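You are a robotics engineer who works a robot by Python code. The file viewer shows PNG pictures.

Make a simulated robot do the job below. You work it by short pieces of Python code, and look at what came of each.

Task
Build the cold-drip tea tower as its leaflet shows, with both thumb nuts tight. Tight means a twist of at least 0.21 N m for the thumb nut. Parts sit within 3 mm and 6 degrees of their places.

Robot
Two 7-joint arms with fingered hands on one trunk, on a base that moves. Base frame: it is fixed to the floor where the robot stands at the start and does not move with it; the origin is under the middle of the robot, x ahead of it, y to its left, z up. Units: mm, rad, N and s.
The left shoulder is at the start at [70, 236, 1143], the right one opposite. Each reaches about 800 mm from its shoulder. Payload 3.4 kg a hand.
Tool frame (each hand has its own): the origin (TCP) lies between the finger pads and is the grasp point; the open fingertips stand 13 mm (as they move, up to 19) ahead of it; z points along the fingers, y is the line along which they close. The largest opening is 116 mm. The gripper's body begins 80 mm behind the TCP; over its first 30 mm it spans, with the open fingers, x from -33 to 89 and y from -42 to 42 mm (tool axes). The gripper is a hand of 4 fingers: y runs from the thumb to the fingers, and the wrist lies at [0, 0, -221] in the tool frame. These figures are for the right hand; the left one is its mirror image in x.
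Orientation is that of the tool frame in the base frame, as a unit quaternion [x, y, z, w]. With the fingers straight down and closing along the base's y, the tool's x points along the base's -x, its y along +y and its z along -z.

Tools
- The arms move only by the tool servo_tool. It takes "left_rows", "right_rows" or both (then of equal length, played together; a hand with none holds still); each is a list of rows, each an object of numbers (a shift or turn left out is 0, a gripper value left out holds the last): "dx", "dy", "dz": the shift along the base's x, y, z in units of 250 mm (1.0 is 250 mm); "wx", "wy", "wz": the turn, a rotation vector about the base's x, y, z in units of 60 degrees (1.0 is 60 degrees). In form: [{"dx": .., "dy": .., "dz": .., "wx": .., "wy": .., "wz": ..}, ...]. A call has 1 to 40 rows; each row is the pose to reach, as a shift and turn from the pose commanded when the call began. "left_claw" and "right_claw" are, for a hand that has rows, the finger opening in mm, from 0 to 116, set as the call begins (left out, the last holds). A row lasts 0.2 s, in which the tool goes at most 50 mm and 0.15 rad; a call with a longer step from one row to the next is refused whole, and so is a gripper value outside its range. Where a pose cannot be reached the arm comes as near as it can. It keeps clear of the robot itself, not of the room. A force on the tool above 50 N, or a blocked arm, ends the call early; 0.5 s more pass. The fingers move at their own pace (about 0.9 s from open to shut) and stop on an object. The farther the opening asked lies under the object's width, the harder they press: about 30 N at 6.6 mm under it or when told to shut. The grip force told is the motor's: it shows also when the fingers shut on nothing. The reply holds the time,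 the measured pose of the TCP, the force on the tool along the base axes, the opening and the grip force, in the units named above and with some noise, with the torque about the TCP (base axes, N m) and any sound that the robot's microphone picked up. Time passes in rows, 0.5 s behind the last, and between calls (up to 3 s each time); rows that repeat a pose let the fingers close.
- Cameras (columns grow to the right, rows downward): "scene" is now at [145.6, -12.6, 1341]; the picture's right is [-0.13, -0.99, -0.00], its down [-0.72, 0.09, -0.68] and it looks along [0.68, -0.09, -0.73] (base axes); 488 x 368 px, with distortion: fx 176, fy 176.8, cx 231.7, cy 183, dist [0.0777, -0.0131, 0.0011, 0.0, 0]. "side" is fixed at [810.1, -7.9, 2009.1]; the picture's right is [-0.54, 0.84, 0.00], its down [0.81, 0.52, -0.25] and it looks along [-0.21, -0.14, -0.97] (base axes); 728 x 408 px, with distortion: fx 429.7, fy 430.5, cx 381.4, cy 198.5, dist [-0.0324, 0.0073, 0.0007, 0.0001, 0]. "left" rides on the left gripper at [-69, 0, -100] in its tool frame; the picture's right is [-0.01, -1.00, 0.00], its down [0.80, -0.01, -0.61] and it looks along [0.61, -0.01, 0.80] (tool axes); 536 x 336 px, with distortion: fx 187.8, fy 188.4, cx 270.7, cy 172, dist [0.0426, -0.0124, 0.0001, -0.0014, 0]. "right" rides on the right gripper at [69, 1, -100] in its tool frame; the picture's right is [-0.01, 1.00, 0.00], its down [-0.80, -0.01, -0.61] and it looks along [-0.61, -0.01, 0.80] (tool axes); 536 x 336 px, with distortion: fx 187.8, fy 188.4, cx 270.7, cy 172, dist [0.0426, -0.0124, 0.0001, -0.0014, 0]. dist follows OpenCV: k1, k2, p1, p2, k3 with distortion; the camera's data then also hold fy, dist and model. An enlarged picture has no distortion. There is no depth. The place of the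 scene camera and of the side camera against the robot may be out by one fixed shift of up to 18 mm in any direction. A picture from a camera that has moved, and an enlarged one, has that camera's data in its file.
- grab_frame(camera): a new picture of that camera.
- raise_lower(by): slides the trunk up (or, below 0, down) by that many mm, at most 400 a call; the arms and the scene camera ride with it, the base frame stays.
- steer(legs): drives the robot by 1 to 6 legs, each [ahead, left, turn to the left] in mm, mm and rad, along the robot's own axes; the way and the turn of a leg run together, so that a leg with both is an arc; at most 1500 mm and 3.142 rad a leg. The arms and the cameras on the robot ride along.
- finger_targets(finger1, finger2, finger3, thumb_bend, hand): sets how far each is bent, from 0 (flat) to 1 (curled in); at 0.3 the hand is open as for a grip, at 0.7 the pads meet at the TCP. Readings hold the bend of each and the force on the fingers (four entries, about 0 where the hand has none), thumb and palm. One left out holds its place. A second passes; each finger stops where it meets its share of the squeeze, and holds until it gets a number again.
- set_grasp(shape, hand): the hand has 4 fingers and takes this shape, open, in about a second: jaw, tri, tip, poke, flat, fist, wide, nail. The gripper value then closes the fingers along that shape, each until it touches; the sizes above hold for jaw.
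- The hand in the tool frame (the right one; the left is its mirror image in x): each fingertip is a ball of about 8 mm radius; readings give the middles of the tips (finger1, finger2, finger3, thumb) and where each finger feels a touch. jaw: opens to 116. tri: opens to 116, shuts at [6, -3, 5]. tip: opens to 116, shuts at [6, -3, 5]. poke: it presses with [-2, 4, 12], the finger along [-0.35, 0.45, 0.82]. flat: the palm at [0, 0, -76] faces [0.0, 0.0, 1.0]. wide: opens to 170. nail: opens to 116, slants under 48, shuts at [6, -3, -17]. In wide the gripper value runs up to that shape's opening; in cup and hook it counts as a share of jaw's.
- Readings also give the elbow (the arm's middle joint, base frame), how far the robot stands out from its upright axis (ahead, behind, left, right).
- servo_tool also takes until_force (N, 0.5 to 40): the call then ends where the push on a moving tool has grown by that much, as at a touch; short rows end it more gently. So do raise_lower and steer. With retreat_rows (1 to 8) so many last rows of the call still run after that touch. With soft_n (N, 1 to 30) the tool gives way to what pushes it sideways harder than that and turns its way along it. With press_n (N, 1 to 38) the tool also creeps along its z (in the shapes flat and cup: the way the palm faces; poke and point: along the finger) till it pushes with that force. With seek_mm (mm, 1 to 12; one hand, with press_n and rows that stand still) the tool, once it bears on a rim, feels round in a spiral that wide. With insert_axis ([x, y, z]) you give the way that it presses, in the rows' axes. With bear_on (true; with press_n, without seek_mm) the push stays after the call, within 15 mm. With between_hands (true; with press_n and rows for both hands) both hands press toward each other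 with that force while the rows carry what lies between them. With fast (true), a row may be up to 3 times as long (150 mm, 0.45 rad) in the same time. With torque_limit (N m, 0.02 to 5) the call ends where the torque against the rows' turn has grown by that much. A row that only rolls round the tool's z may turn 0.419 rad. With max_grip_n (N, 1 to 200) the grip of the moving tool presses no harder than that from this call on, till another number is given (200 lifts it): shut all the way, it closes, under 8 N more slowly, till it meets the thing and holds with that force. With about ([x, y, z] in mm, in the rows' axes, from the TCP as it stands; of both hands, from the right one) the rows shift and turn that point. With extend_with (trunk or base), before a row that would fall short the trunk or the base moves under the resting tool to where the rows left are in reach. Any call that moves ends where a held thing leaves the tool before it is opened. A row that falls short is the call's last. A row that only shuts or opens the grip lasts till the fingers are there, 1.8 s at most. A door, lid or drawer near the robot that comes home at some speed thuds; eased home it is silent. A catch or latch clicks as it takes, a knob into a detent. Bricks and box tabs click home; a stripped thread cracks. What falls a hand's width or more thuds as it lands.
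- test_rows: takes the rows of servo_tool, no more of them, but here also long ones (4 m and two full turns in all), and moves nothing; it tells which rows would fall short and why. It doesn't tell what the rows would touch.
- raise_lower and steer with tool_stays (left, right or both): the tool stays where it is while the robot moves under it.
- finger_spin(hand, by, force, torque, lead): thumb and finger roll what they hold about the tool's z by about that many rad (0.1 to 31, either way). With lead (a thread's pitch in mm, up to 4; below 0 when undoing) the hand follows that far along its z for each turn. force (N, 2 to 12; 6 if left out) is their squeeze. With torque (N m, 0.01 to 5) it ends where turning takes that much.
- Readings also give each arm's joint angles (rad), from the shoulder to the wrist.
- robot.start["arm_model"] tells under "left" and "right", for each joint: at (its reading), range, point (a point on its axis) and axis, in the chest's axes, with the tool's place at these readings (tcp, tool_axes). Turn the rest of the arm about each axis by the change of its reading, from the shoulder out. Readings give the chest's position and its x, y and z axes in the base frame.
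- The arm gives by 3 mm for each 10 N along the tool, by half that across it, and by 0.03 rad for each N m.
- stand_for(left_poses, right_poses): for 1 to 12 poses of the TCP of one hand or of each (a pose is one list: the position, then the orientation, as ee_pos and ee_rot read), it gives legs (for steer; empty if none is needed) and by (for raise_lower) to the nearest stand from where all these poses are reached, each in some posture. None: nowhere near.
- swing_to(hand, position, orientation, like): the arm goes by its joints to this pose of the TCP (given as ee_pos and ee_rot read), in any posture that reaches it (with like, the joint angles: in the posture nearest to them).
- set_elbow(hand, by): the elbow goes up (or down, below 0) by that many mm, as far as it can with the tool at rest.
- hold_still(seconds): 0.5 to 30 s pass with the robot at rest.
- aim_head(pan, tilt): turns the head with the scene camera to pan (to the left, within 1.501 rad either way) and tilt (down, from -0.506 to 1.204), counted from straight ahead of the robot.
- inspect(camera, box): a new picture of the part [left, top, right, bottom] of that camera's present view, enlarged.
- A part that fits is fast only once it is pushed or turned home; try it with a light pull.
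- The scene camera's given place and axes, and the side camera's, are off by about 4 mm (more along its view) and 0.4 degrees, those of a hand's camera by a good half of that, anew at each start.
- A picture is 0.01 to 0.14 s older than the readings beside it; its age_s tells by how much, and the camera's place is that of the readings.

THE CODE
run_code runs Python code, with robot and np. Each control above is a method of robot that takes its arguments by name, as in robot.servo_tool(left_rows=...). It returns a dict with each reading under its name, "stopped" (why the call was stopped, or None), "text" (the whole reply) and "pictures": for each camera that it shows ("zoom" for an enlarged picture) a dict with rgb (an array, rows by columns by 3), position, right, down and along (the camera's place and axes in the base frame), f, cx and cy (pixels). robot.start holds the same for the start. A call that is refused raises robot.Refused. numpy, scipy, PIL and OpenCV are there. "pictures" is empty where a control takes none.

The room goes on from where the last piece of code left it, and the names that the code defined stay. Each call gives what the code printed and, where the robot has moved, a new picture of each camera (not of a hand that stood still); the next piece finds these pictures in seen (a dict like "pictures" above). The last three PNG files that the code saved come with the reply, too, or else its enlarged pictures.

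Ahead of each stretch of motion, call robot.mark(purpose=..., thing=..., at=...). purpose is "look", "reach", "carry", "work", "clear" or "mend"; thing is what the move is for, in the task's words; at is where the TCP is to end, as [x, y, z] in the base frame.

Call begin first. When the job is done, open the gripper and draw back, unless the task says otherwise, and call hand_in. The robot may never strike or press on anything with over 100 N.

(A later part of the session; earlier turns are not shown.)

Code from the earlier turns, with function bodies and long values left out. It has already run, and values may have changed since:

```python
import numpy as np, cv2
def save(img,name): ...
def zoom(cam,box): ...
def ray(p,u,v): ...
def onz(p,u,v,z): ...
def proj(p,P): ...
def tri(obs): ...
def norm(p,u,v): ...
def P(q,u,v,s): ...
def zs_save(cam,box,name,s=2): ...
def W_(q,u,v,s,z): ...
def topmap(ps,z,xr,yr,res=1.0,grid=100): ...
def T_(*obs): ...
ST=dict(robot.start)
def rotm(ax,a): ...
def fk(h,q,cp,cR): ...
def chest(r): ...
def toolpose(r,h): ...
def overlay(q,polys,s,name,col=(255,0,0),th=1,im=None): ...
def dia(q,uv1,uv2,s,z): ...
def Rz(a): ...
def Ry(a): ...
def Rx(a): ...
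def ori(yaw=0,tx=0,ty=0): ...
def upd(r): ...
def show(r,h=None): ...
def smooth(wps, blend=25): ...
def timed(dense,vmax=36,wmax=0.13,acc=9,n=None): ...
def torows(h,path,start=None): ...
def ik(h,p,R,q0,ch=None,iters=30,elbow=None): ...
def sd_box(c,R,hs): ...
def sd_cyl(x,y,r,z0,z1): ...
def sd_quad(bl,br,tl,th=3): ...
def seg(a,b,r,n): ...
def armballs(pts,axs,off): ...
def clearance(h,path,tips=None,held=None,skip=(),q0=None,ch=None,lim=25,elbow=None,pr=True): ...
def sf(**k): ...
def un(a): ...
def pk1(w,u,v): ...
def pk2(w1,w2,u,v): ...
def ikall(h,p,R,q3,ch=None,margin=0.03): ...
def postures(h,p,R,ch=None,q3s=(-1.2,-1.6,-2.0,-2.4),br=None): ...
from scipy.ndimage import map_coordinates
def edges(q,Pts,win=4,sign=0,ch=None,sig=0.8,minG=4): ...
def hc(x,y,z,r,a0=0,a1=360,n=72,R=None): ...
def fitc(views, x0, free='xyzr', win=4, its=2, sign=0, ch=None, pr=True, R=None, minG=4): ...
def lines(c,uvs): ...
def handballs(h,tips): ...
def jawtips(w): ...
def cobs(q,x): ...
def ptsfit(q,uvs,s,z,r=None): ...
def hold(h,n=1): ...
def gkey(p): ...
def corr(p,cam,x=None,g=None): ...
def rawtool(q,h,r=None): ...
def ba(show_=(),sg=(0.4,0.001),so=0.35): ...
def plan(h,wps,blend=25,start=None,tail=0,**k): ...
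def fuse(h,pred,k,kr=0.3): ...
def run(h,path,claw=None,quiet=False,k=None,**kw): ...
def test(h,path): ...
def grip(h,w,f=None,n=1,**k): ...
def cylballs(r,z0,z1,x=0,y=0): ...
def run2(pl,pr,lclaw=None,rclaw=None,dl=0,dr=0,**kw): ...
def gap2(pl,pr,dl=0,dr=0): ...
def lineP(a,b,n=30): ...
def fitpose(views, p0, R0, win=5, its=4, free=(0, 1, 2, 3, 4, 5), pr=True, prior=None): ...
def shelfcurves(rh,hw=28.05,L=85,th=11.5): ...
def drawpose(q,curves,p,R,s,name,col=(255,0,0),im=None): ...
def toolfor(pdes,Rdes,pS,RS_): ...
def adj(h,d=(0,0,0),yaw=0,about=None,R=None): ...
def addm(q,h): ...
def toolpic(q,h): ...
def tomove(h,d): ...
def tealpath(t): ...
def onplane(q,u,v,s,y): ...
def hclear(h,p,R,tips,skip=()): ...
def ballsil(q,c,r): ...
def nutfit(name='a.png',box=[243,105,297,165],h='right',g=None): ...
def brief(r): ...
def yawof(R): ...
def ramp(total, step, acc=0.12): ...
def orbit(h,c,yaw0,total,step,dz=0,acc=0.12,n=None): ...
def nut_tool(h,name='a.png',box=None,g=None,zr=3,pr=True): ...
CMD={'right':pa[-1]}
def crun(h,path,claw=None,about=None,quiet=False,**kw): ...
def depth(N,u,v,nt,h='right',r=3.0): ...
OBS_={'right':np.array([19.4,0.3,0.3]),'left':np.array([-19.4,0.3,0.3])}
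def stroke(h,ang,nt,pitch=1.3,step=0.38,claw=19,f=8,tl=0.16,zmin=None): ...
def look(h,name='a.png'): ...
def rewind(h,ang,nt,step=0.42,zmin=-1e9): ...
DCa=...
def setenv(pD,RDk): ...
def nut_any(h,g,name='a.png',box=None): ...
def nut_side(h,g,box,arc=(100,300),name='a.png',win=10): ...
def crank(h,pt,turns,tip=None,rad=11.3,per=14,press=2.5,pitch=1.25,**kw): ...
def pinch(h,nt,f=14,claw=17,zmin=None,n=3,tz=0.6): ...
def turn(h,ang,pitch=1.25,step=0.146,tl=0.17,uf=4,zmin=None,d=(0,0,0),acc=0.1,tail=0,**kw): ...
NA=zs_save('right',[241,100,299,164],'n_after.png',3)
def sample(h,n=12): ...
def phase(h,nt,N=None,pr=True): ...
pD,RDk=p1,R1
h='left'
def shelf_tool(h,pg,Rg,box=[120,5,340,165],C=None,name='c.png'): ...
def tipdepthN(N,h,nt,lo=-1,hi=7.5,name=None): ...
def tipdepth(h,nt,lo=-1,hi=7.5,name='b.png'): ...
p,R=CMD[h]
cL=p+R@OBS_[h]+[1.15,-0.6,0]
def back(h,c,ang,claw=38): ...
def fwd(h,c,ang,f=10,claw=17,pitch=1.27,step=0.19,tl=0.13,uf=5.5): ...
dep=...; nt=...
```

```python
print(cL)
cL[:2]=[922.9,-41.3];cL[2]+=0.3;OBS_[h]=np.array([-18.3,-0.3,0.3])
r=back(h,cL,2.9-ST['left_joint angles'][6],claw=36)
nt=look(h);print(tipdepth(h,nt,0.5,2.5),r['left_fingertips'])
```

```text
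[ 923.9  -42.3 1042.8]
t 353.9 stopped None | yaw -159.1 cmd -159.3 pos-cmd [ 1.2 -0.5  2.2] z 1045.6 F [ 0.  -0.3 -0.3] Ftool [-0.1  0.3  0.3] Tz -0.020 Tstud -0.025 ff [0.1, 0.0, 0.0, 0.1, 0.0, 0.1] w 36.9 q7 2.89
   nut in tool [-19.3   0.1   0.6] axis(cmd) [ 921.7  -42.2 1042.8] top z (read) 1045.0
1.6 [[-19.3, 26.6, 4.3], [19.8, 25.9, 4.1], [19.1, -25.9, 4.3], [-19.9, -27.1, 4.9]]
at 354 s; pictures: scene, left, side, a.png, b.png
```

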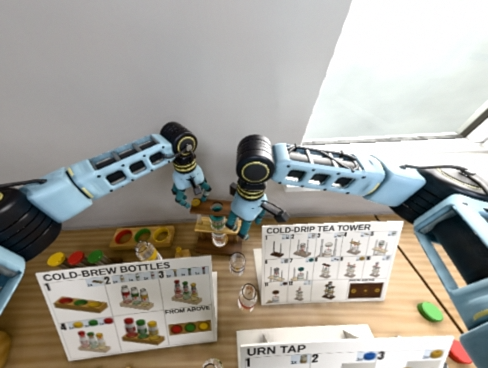

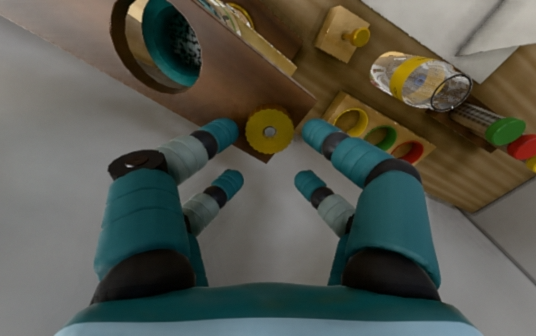

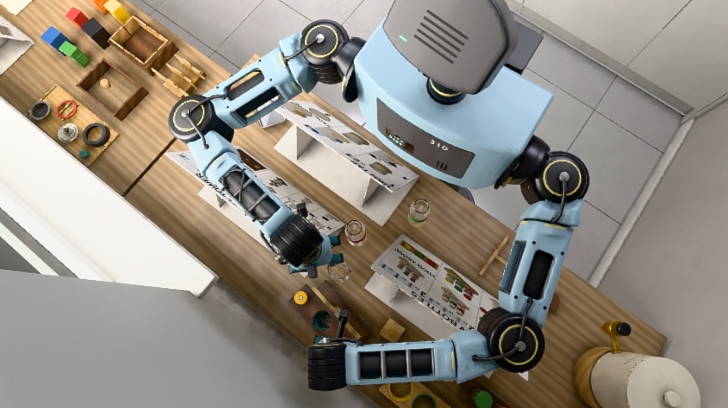

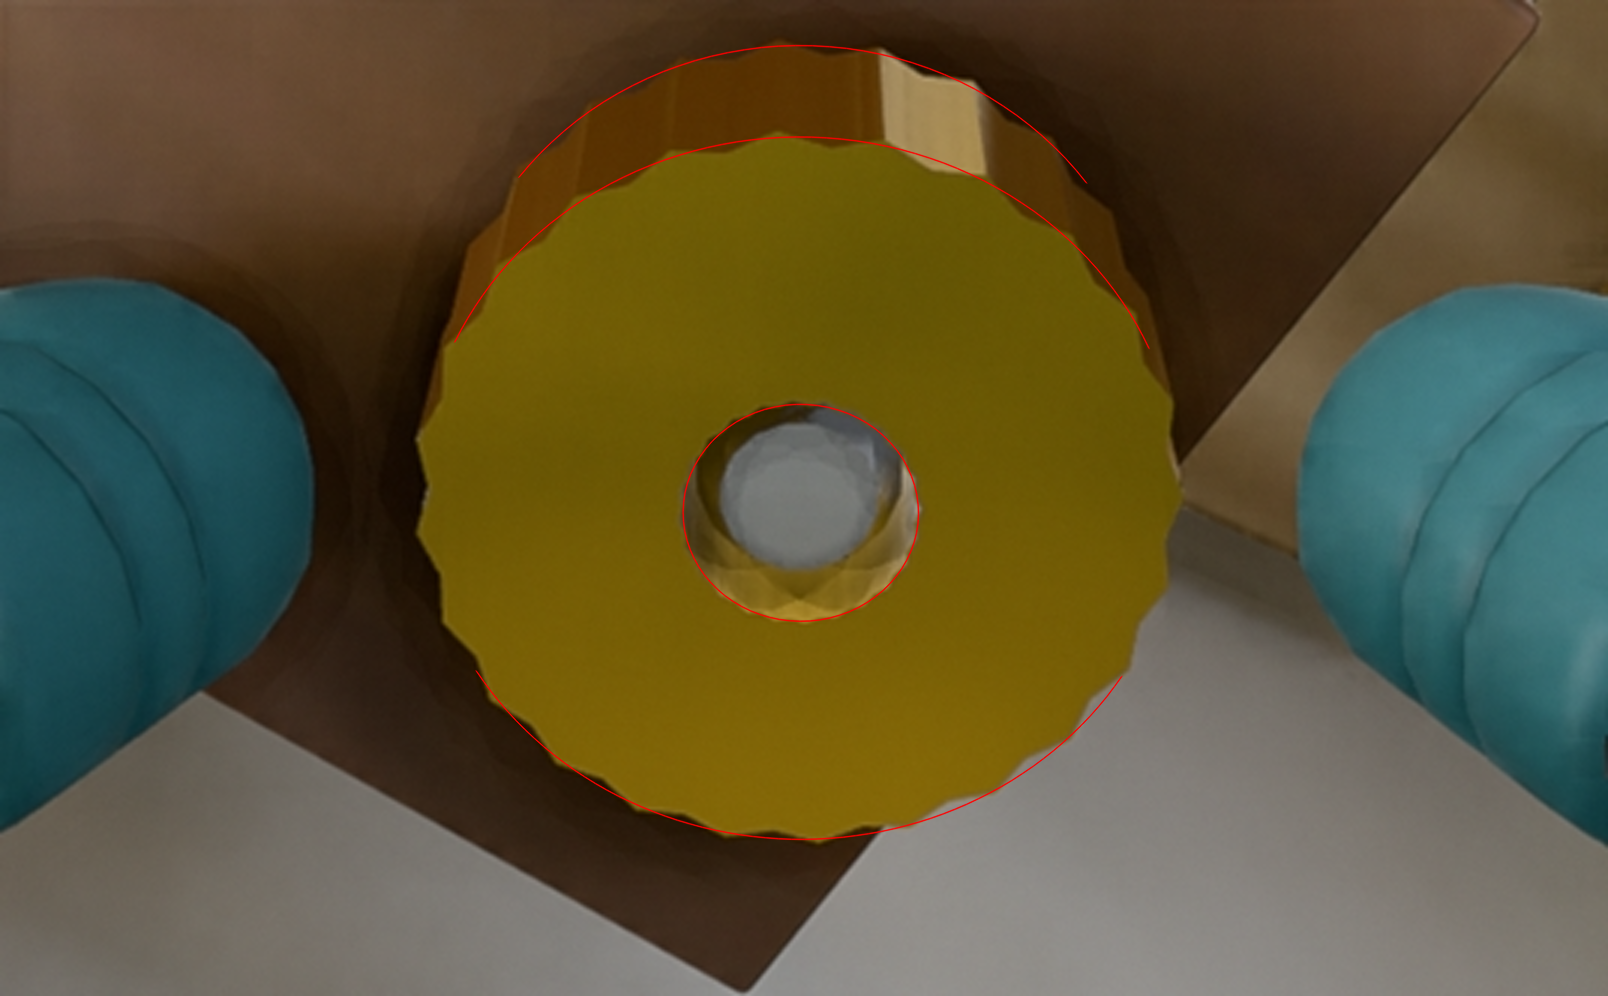

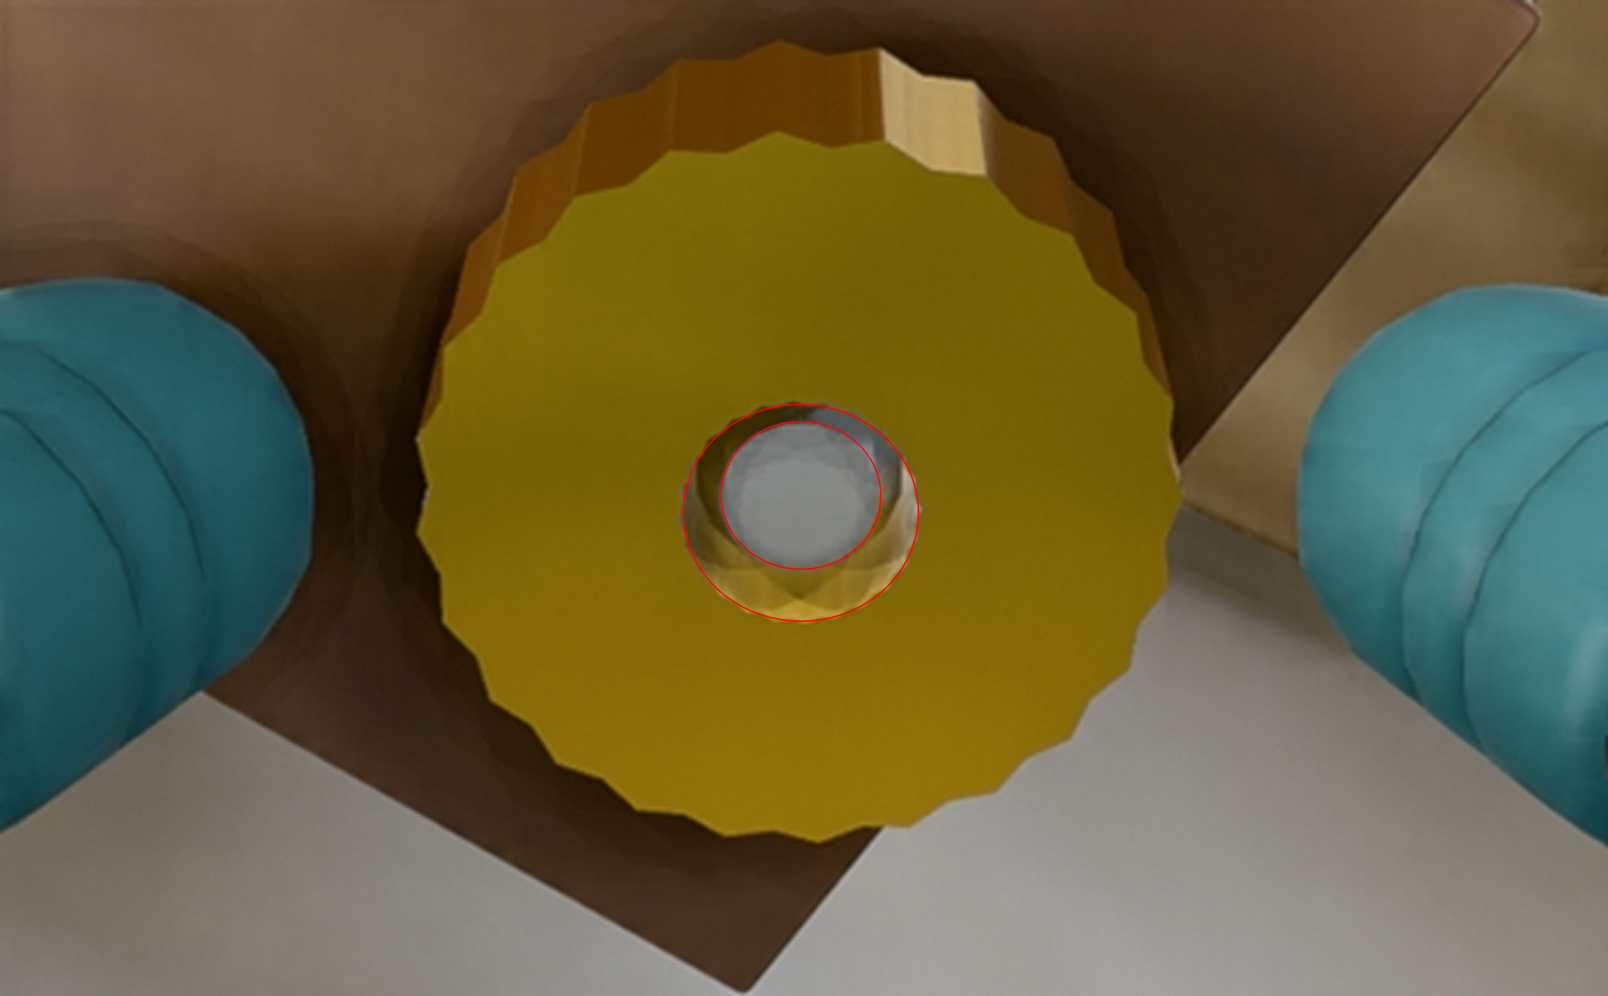

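```python
r=fwd(h,cL,3.7,f=15,claw=15,step=0.18,tl=0.14)
nt=look(h);print('depth',tipdepth(h,nt,0,2),r['left_fingertips'],r.get('left_touch'))
```

```text
t 359.6 stopped None | yaw -11.5 cmd -11.3 pos-cmd [ 0.9 -0.8  1.8] z 1044.4 F [-2.  -3.6 -0.3] Ftool [ 1.2 -3.9  0.3] Tz 0.120 Tstud 0.192 ff [14.6, 0.1, 0.0, 0.0, 17.8, 0.0] w 19.6 q7 -0.69
   nut in tool [-19.   -0.1   0.8] axis(cmd) [ 924.   -41.3 1041.8] top z (read) 1043.5
depth 0.8 [[-19.4, 19.6, 5.3], [18.6, 5.8, 0.4], [19.4, -5.9, -0.2], [-18.9, -18.9, 5.1]] [[-19.4, 13.6, 4.9], None, None, [-18.7, -14.4, 4.3]]
at 360 s; pictures: scene, left, side, a.png, b.png
```

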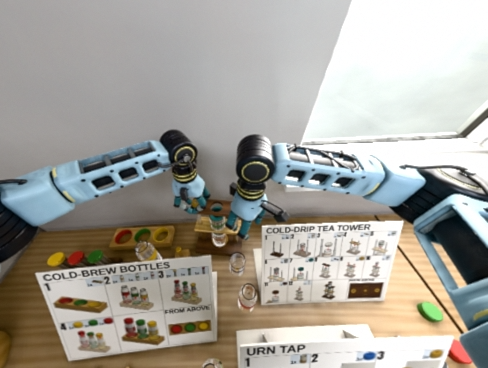

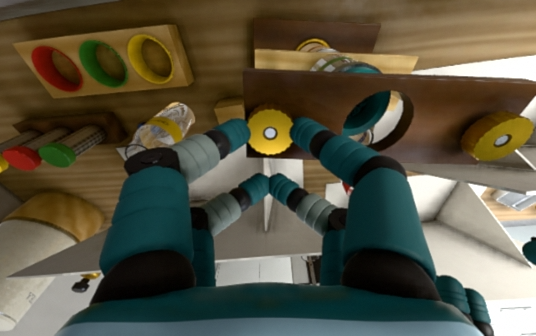

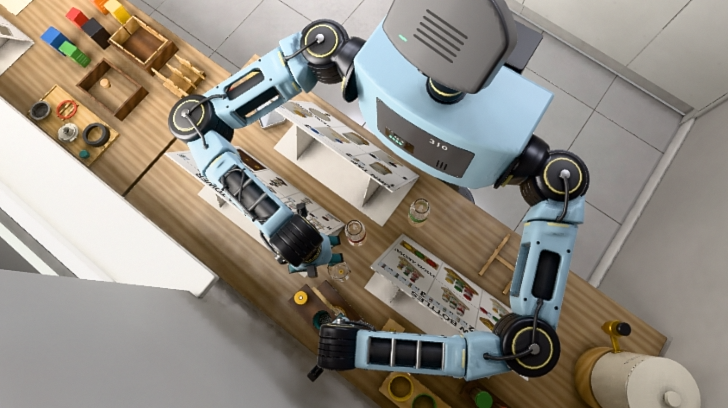

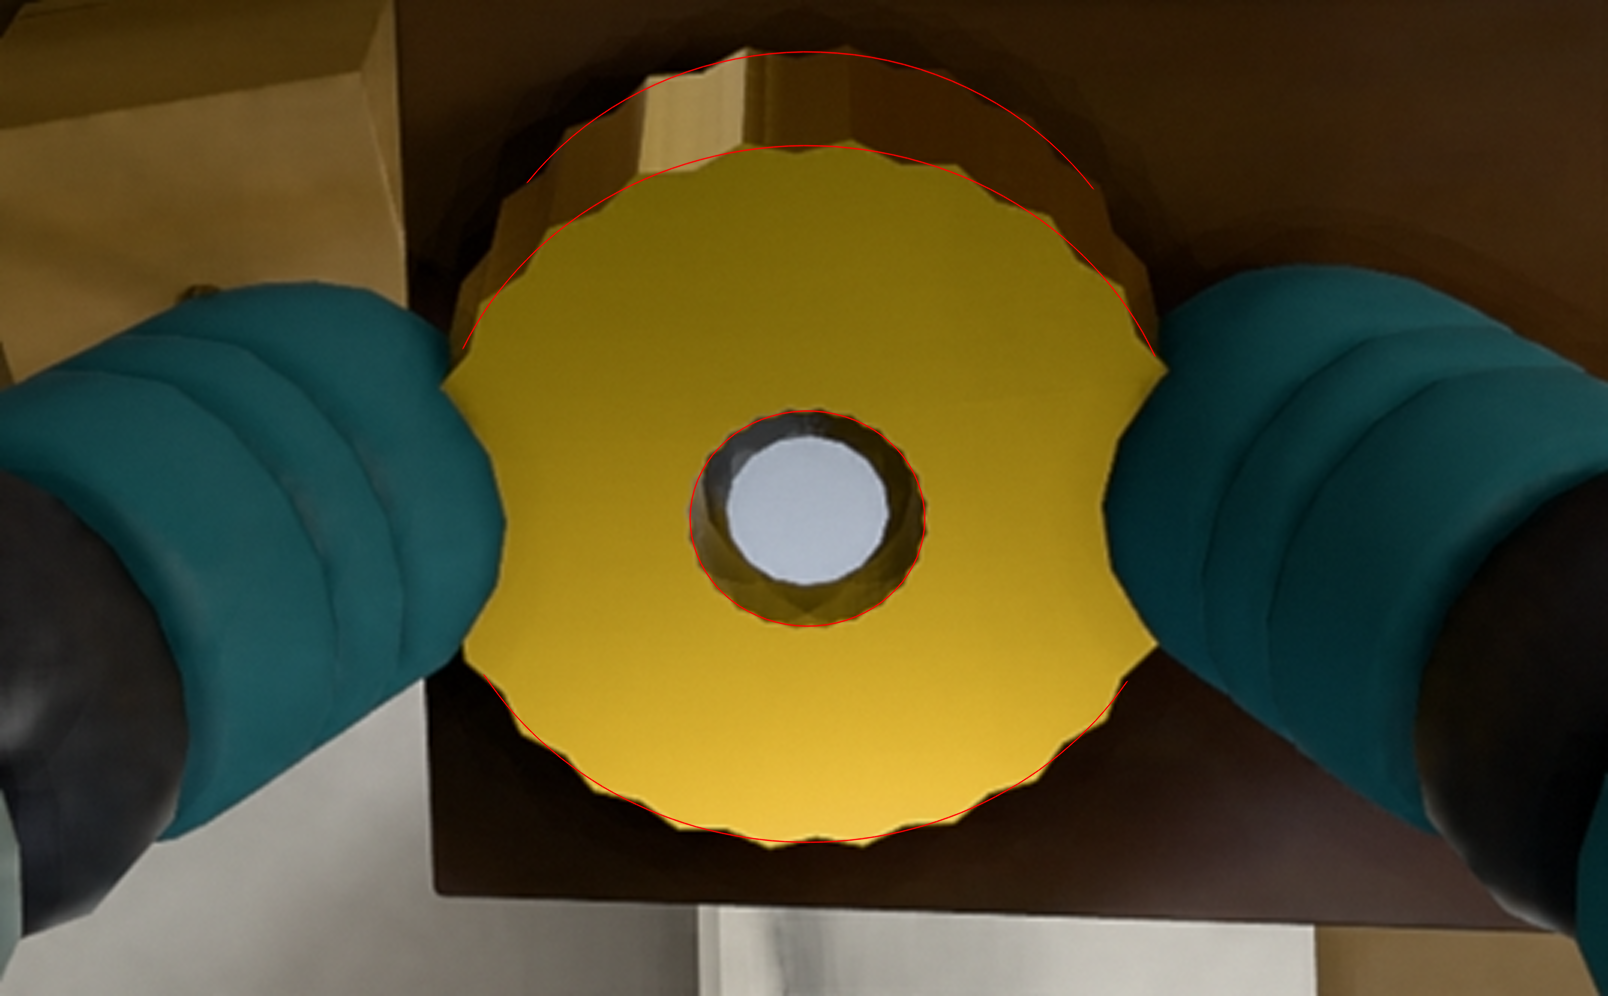

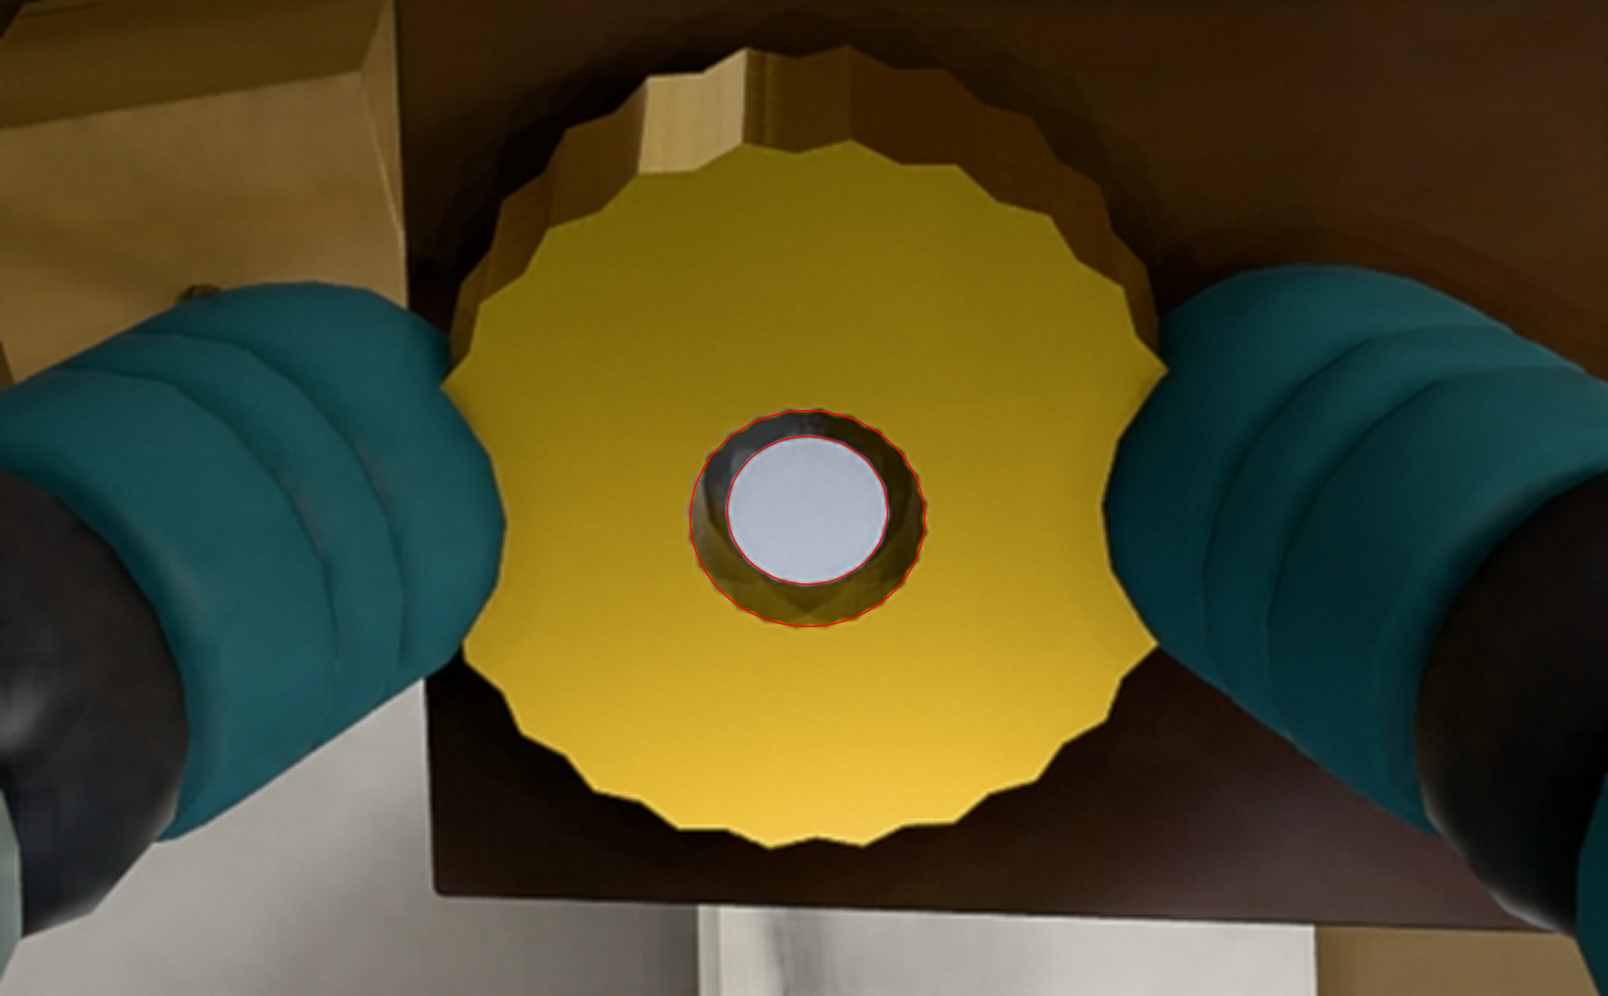

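```python
p,R=CMD[h]
r=crun(h,[(p+[-1.0,-2.0,0],R)]*4,claw=11,max_grip_n=27)
nt=look(h);print(r['left_fingertips'],r.get('left_touch'),r['left_torque']);ph1=phase(h,nt);y1=yawof(toolpose(ST,h)[1])
```

```text
t 360.8 stopped None | yaw -11.0 cmd -11.3 pos-cmd [0.6 0.5 1.3] z 1043.9 F [ 0.8 -0.2  0. ] Ftool [-0.9 -0.1 -0. ] Tz 0.130 Tstud 0.132 ff [28.3, 0.1, 0.0, 0.1, 28.2, 0.0] w 19.6 q7 -0.68
   nut in tool [-19.1   0.7   0.7] axis(cmd) [ 923.3  -42.6 1041.9] top z (read) 1043.0
[[-19.4, 19.6, 5.3], [18.7, 5.5, -0.1], [19.6, -4.7, 0.3], [-20.2, -18.1, 3.8]] [[-19.5, 13.9, 5.1], None, None, [-18.5, -13.5, 4.1]] [0.05, 0.02, 0.13]
   arc phase 6.63 amp 0.111
   arc phase 6.58 amp 0.110
at 361 s; pictures: scene, side, a.png, ph.png
```

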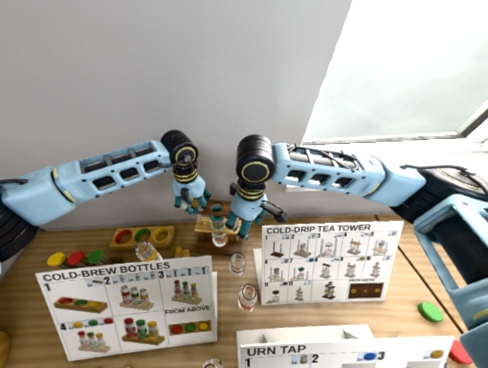

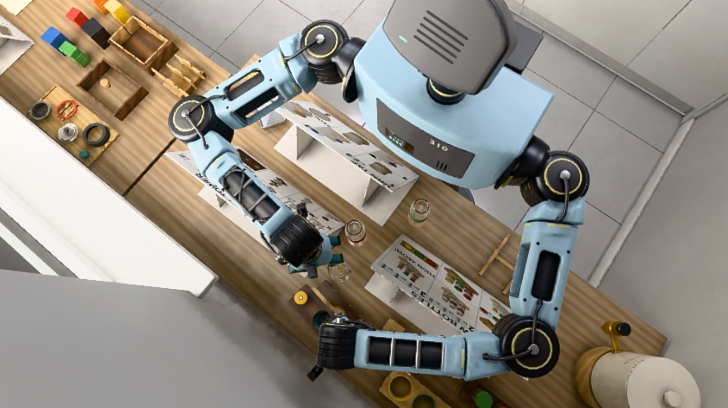

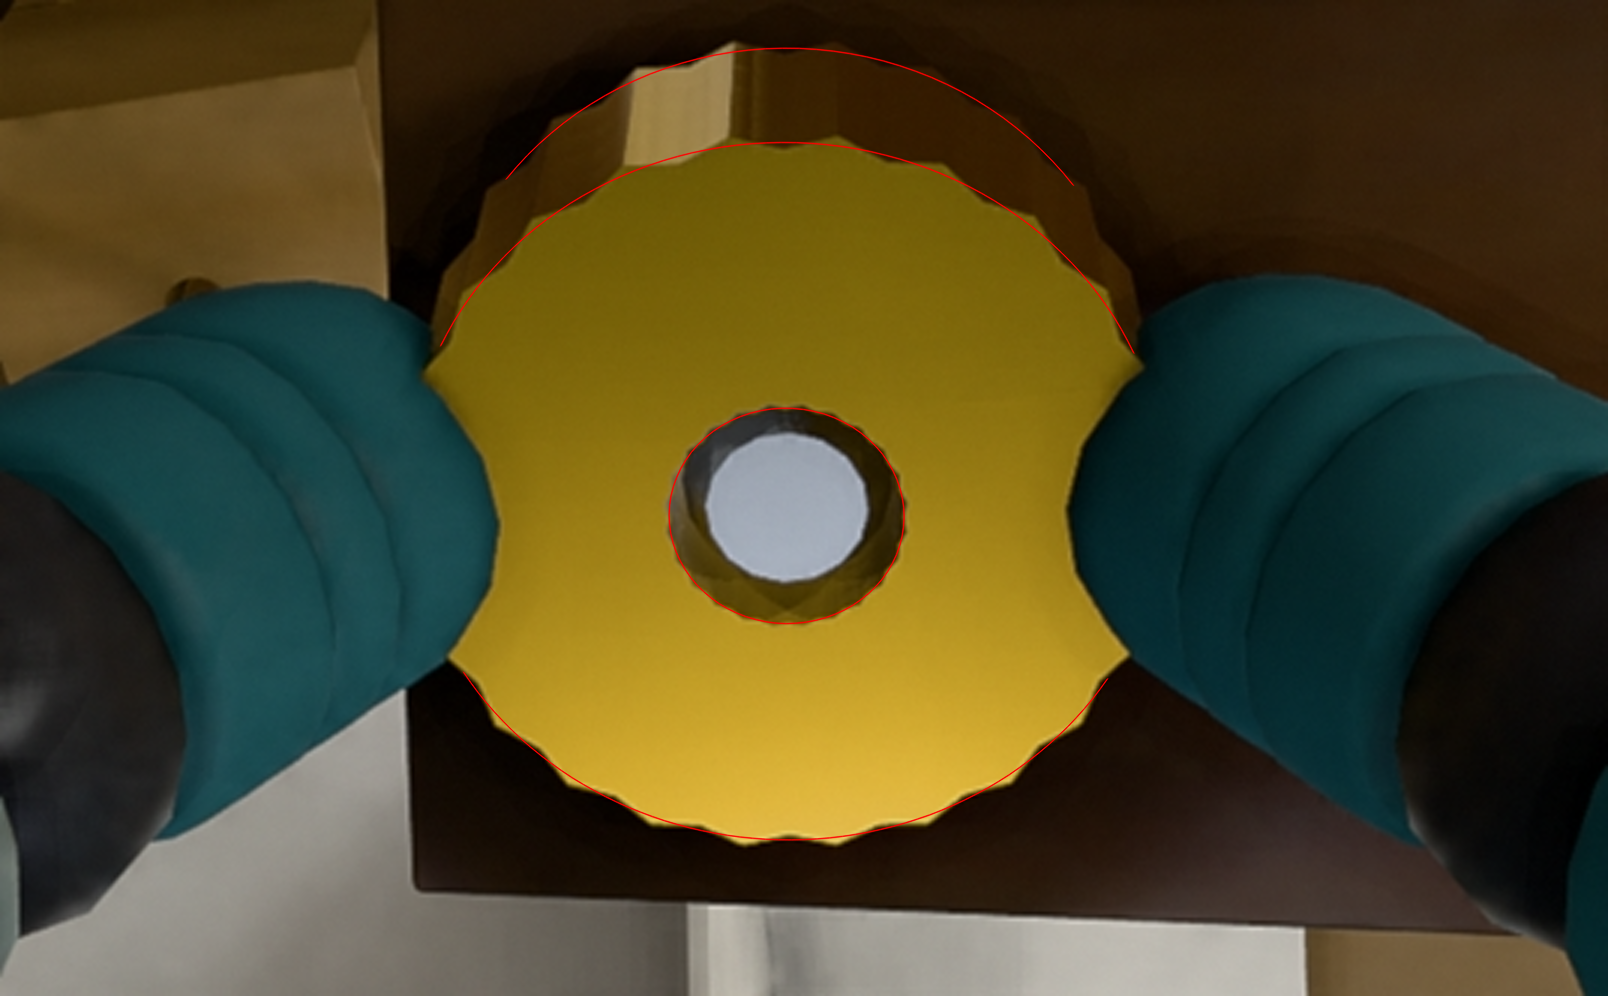

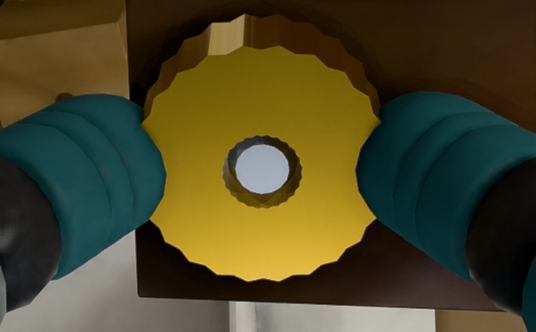

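```python
OBS_[h]=np.array([-18.8,0.2,0.3])
r=turn(h,0.85,pitch=1.0,step=0.05,tl=0.17,uf=4,acc=0.03)
print(r['left_fingertips'],r.get('left_touch'),r['left_torque'])
nt2=look(h);ph2=phase(h,nt2);print('hand turned',y1-yawof(toolpose(ST,h)[1]),'phase',ph1,ph2,'depth',tipdepth(h,nt2,0,2))
```

```text
t 366.3 stopped stopped in row 16 (left hand): the force on the tool changed by as much as was asked; the commanded pose now lies on the row's line, as far along as the tool got | yaw -52.2 cmd -52.3 pos-cmd [ 2.6 -0.5  2.6] z 1045.1 F [ 3.7 -2.  -0.6] Ftool [-3.9  1.7  0.6] Tz 0.140 Tstud 0.110 ff [26.1, 0.0, 0.0, 0.1, 26.3, 0.1] w 19.5 q7 -1.43
[[-19.4, 19.6, 5.3], [18.7, 5.5, -0.1], [19.6, -4.7, 0.3], [-19.1, -17.0, 3.6]] [[-17.3, 14.0, 4.7], None, None, [-18.1, -13.1, 4.0]] [0.04, -0.06, 0.14]
   nut in tool [-16.5   0.7  -0.2] axis(cmd) [ 921.8  -41.1 1042.7] top z (read) 1045.2
   arc phase 14.58 amp 0.087
   arc phase 13.96 amp 0.107
hand turned 41.18571991593174 phase 6.608001183001718 14.23771136989901 depth 0.9
at 366 s; pictures: scene, left, side, a.png, ph.png, b.png
```

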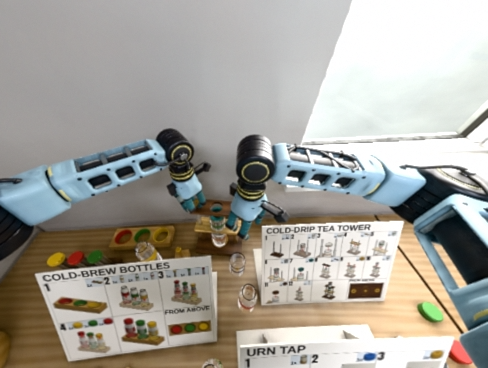

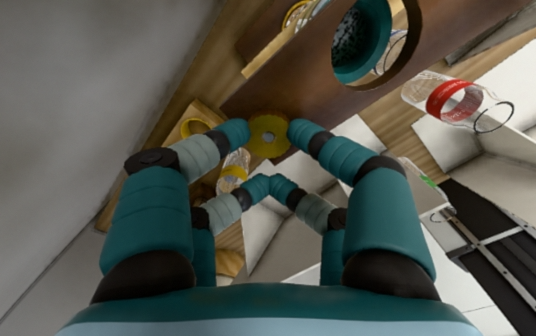

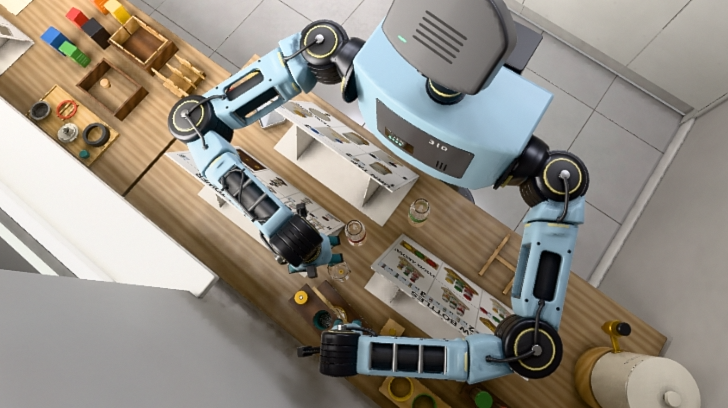

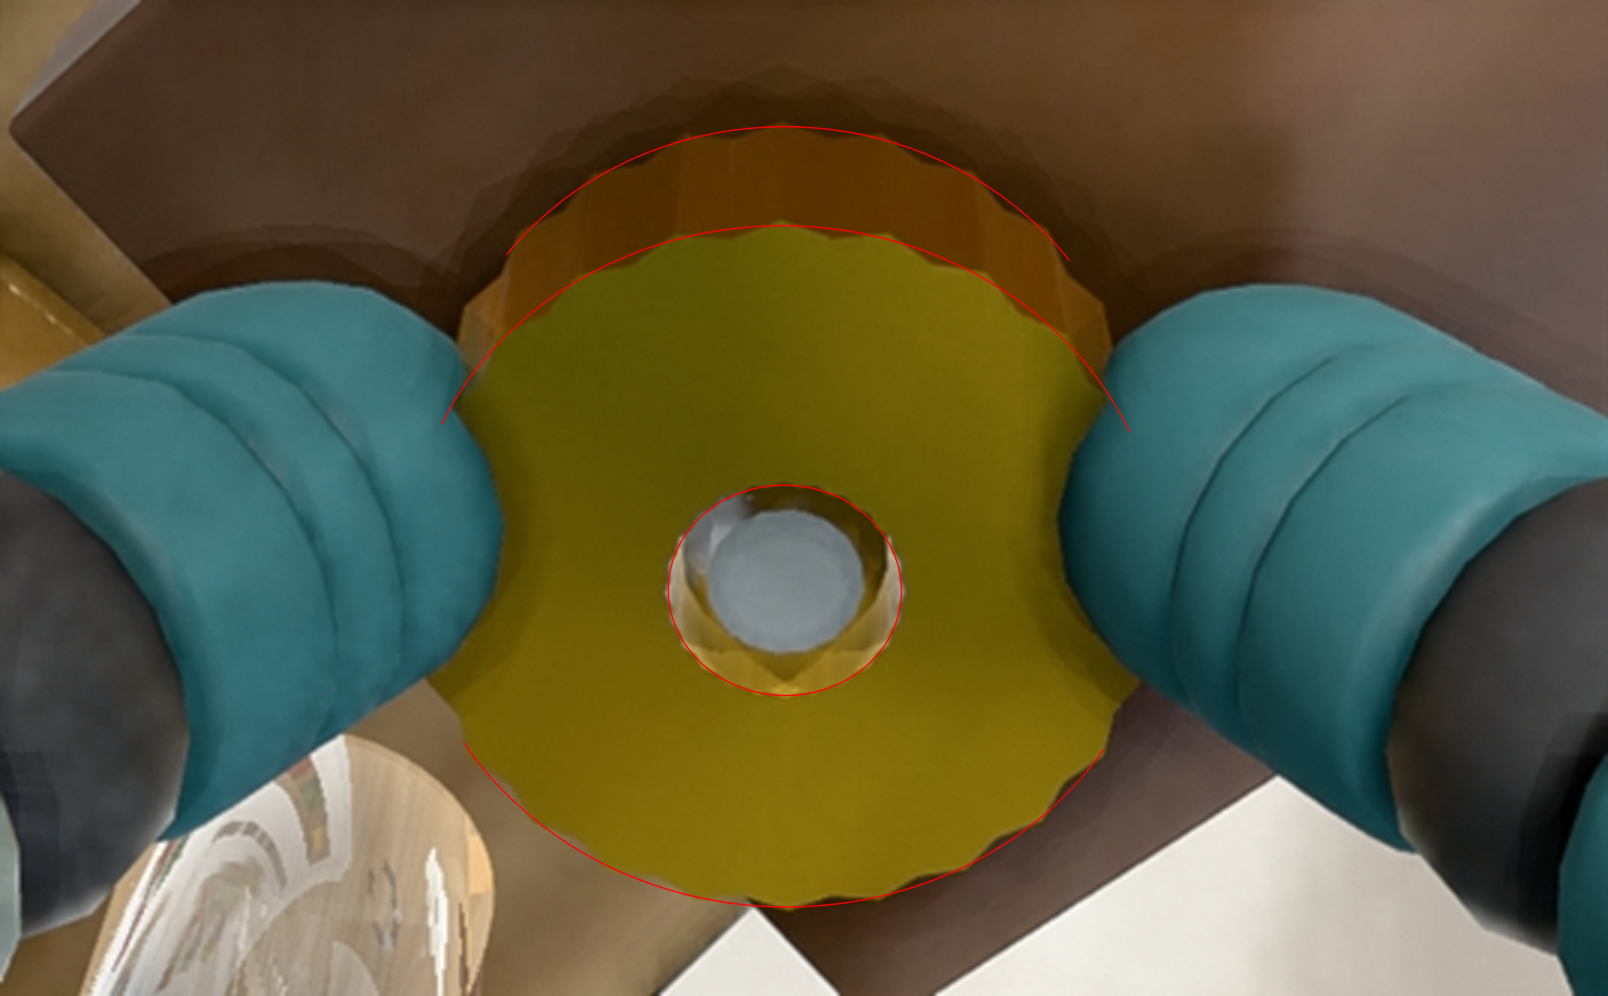

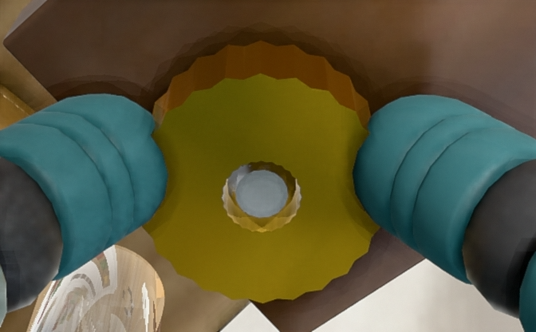

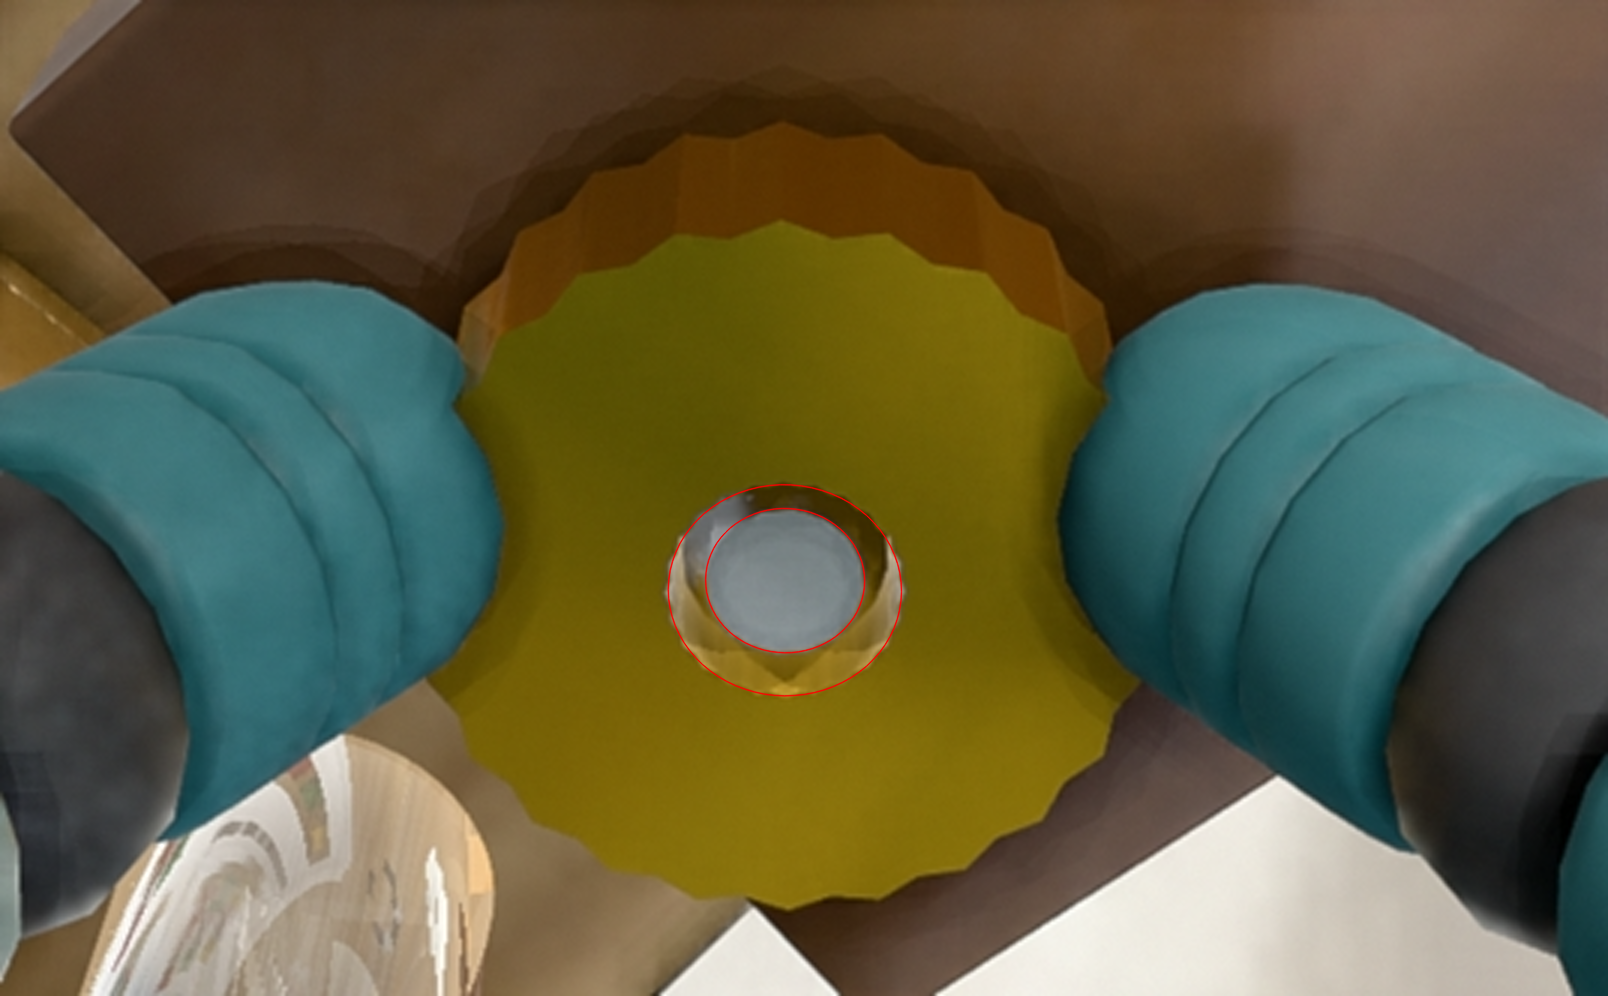

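```python
robot.mark(purpose='mend',thing='second thumb nut',at=CMD[h][0].round(0).tolist())
p,R=CMD[h]
r=crun(h,[(p,R),(p+R@[0.3,0.6,0],R)],claw=33)
nt=look(h);print(phase(h,nt,pr=False),r['left_fingertips'],r['left_torque'])
G=zs_save('side',[275,240,385,370],'c.png',2)
p1,R1=fitpose([(G,[lineP([-83,28,0],[-10,28,0],40),lineP([-83,-28,0],[-10,-28,0],40),lineP([-85,-26,0],[-85,26,0],25)])],pD,RDk,win=6,free=(0,1,5));drawpose(G,DCa,p1,R1,2,'c.png')
```

```text
t 368.2 stopped None | yaw -52.2 cmd -52.3 pos-cmd [-0.2 -1.3  2.5] z 1045.0 F [0.1 0.  0.1] Ftool [-0.1  0.1 -0.1] Tz -0.010 Tstud -0.011 ff [0.0, 0.1, 0.0, 0.0, 0.1, 0.0] w 31.1 q7 -1.43
   nut in tool [-19.1   1.5   0.4] axis(cmd) [ 924.2  -42.  1042.1] top z (read) 1044.5
13.880056563240183 [[-18.4, 23.9, 5.6], [18.7, 23.8, 4.6], [19.4, -24.0, 5.6], [-18.7, -23.6, 5.5]] [-0.01, -0.01, -0.01]
pose [909.03, -109.73, 1028.49] rot deg [0.0, 0.0, 0.28] med px 0.14 n 97
at 368 s; pictures: scene, left, side, a.png, ph.png, c.png
```

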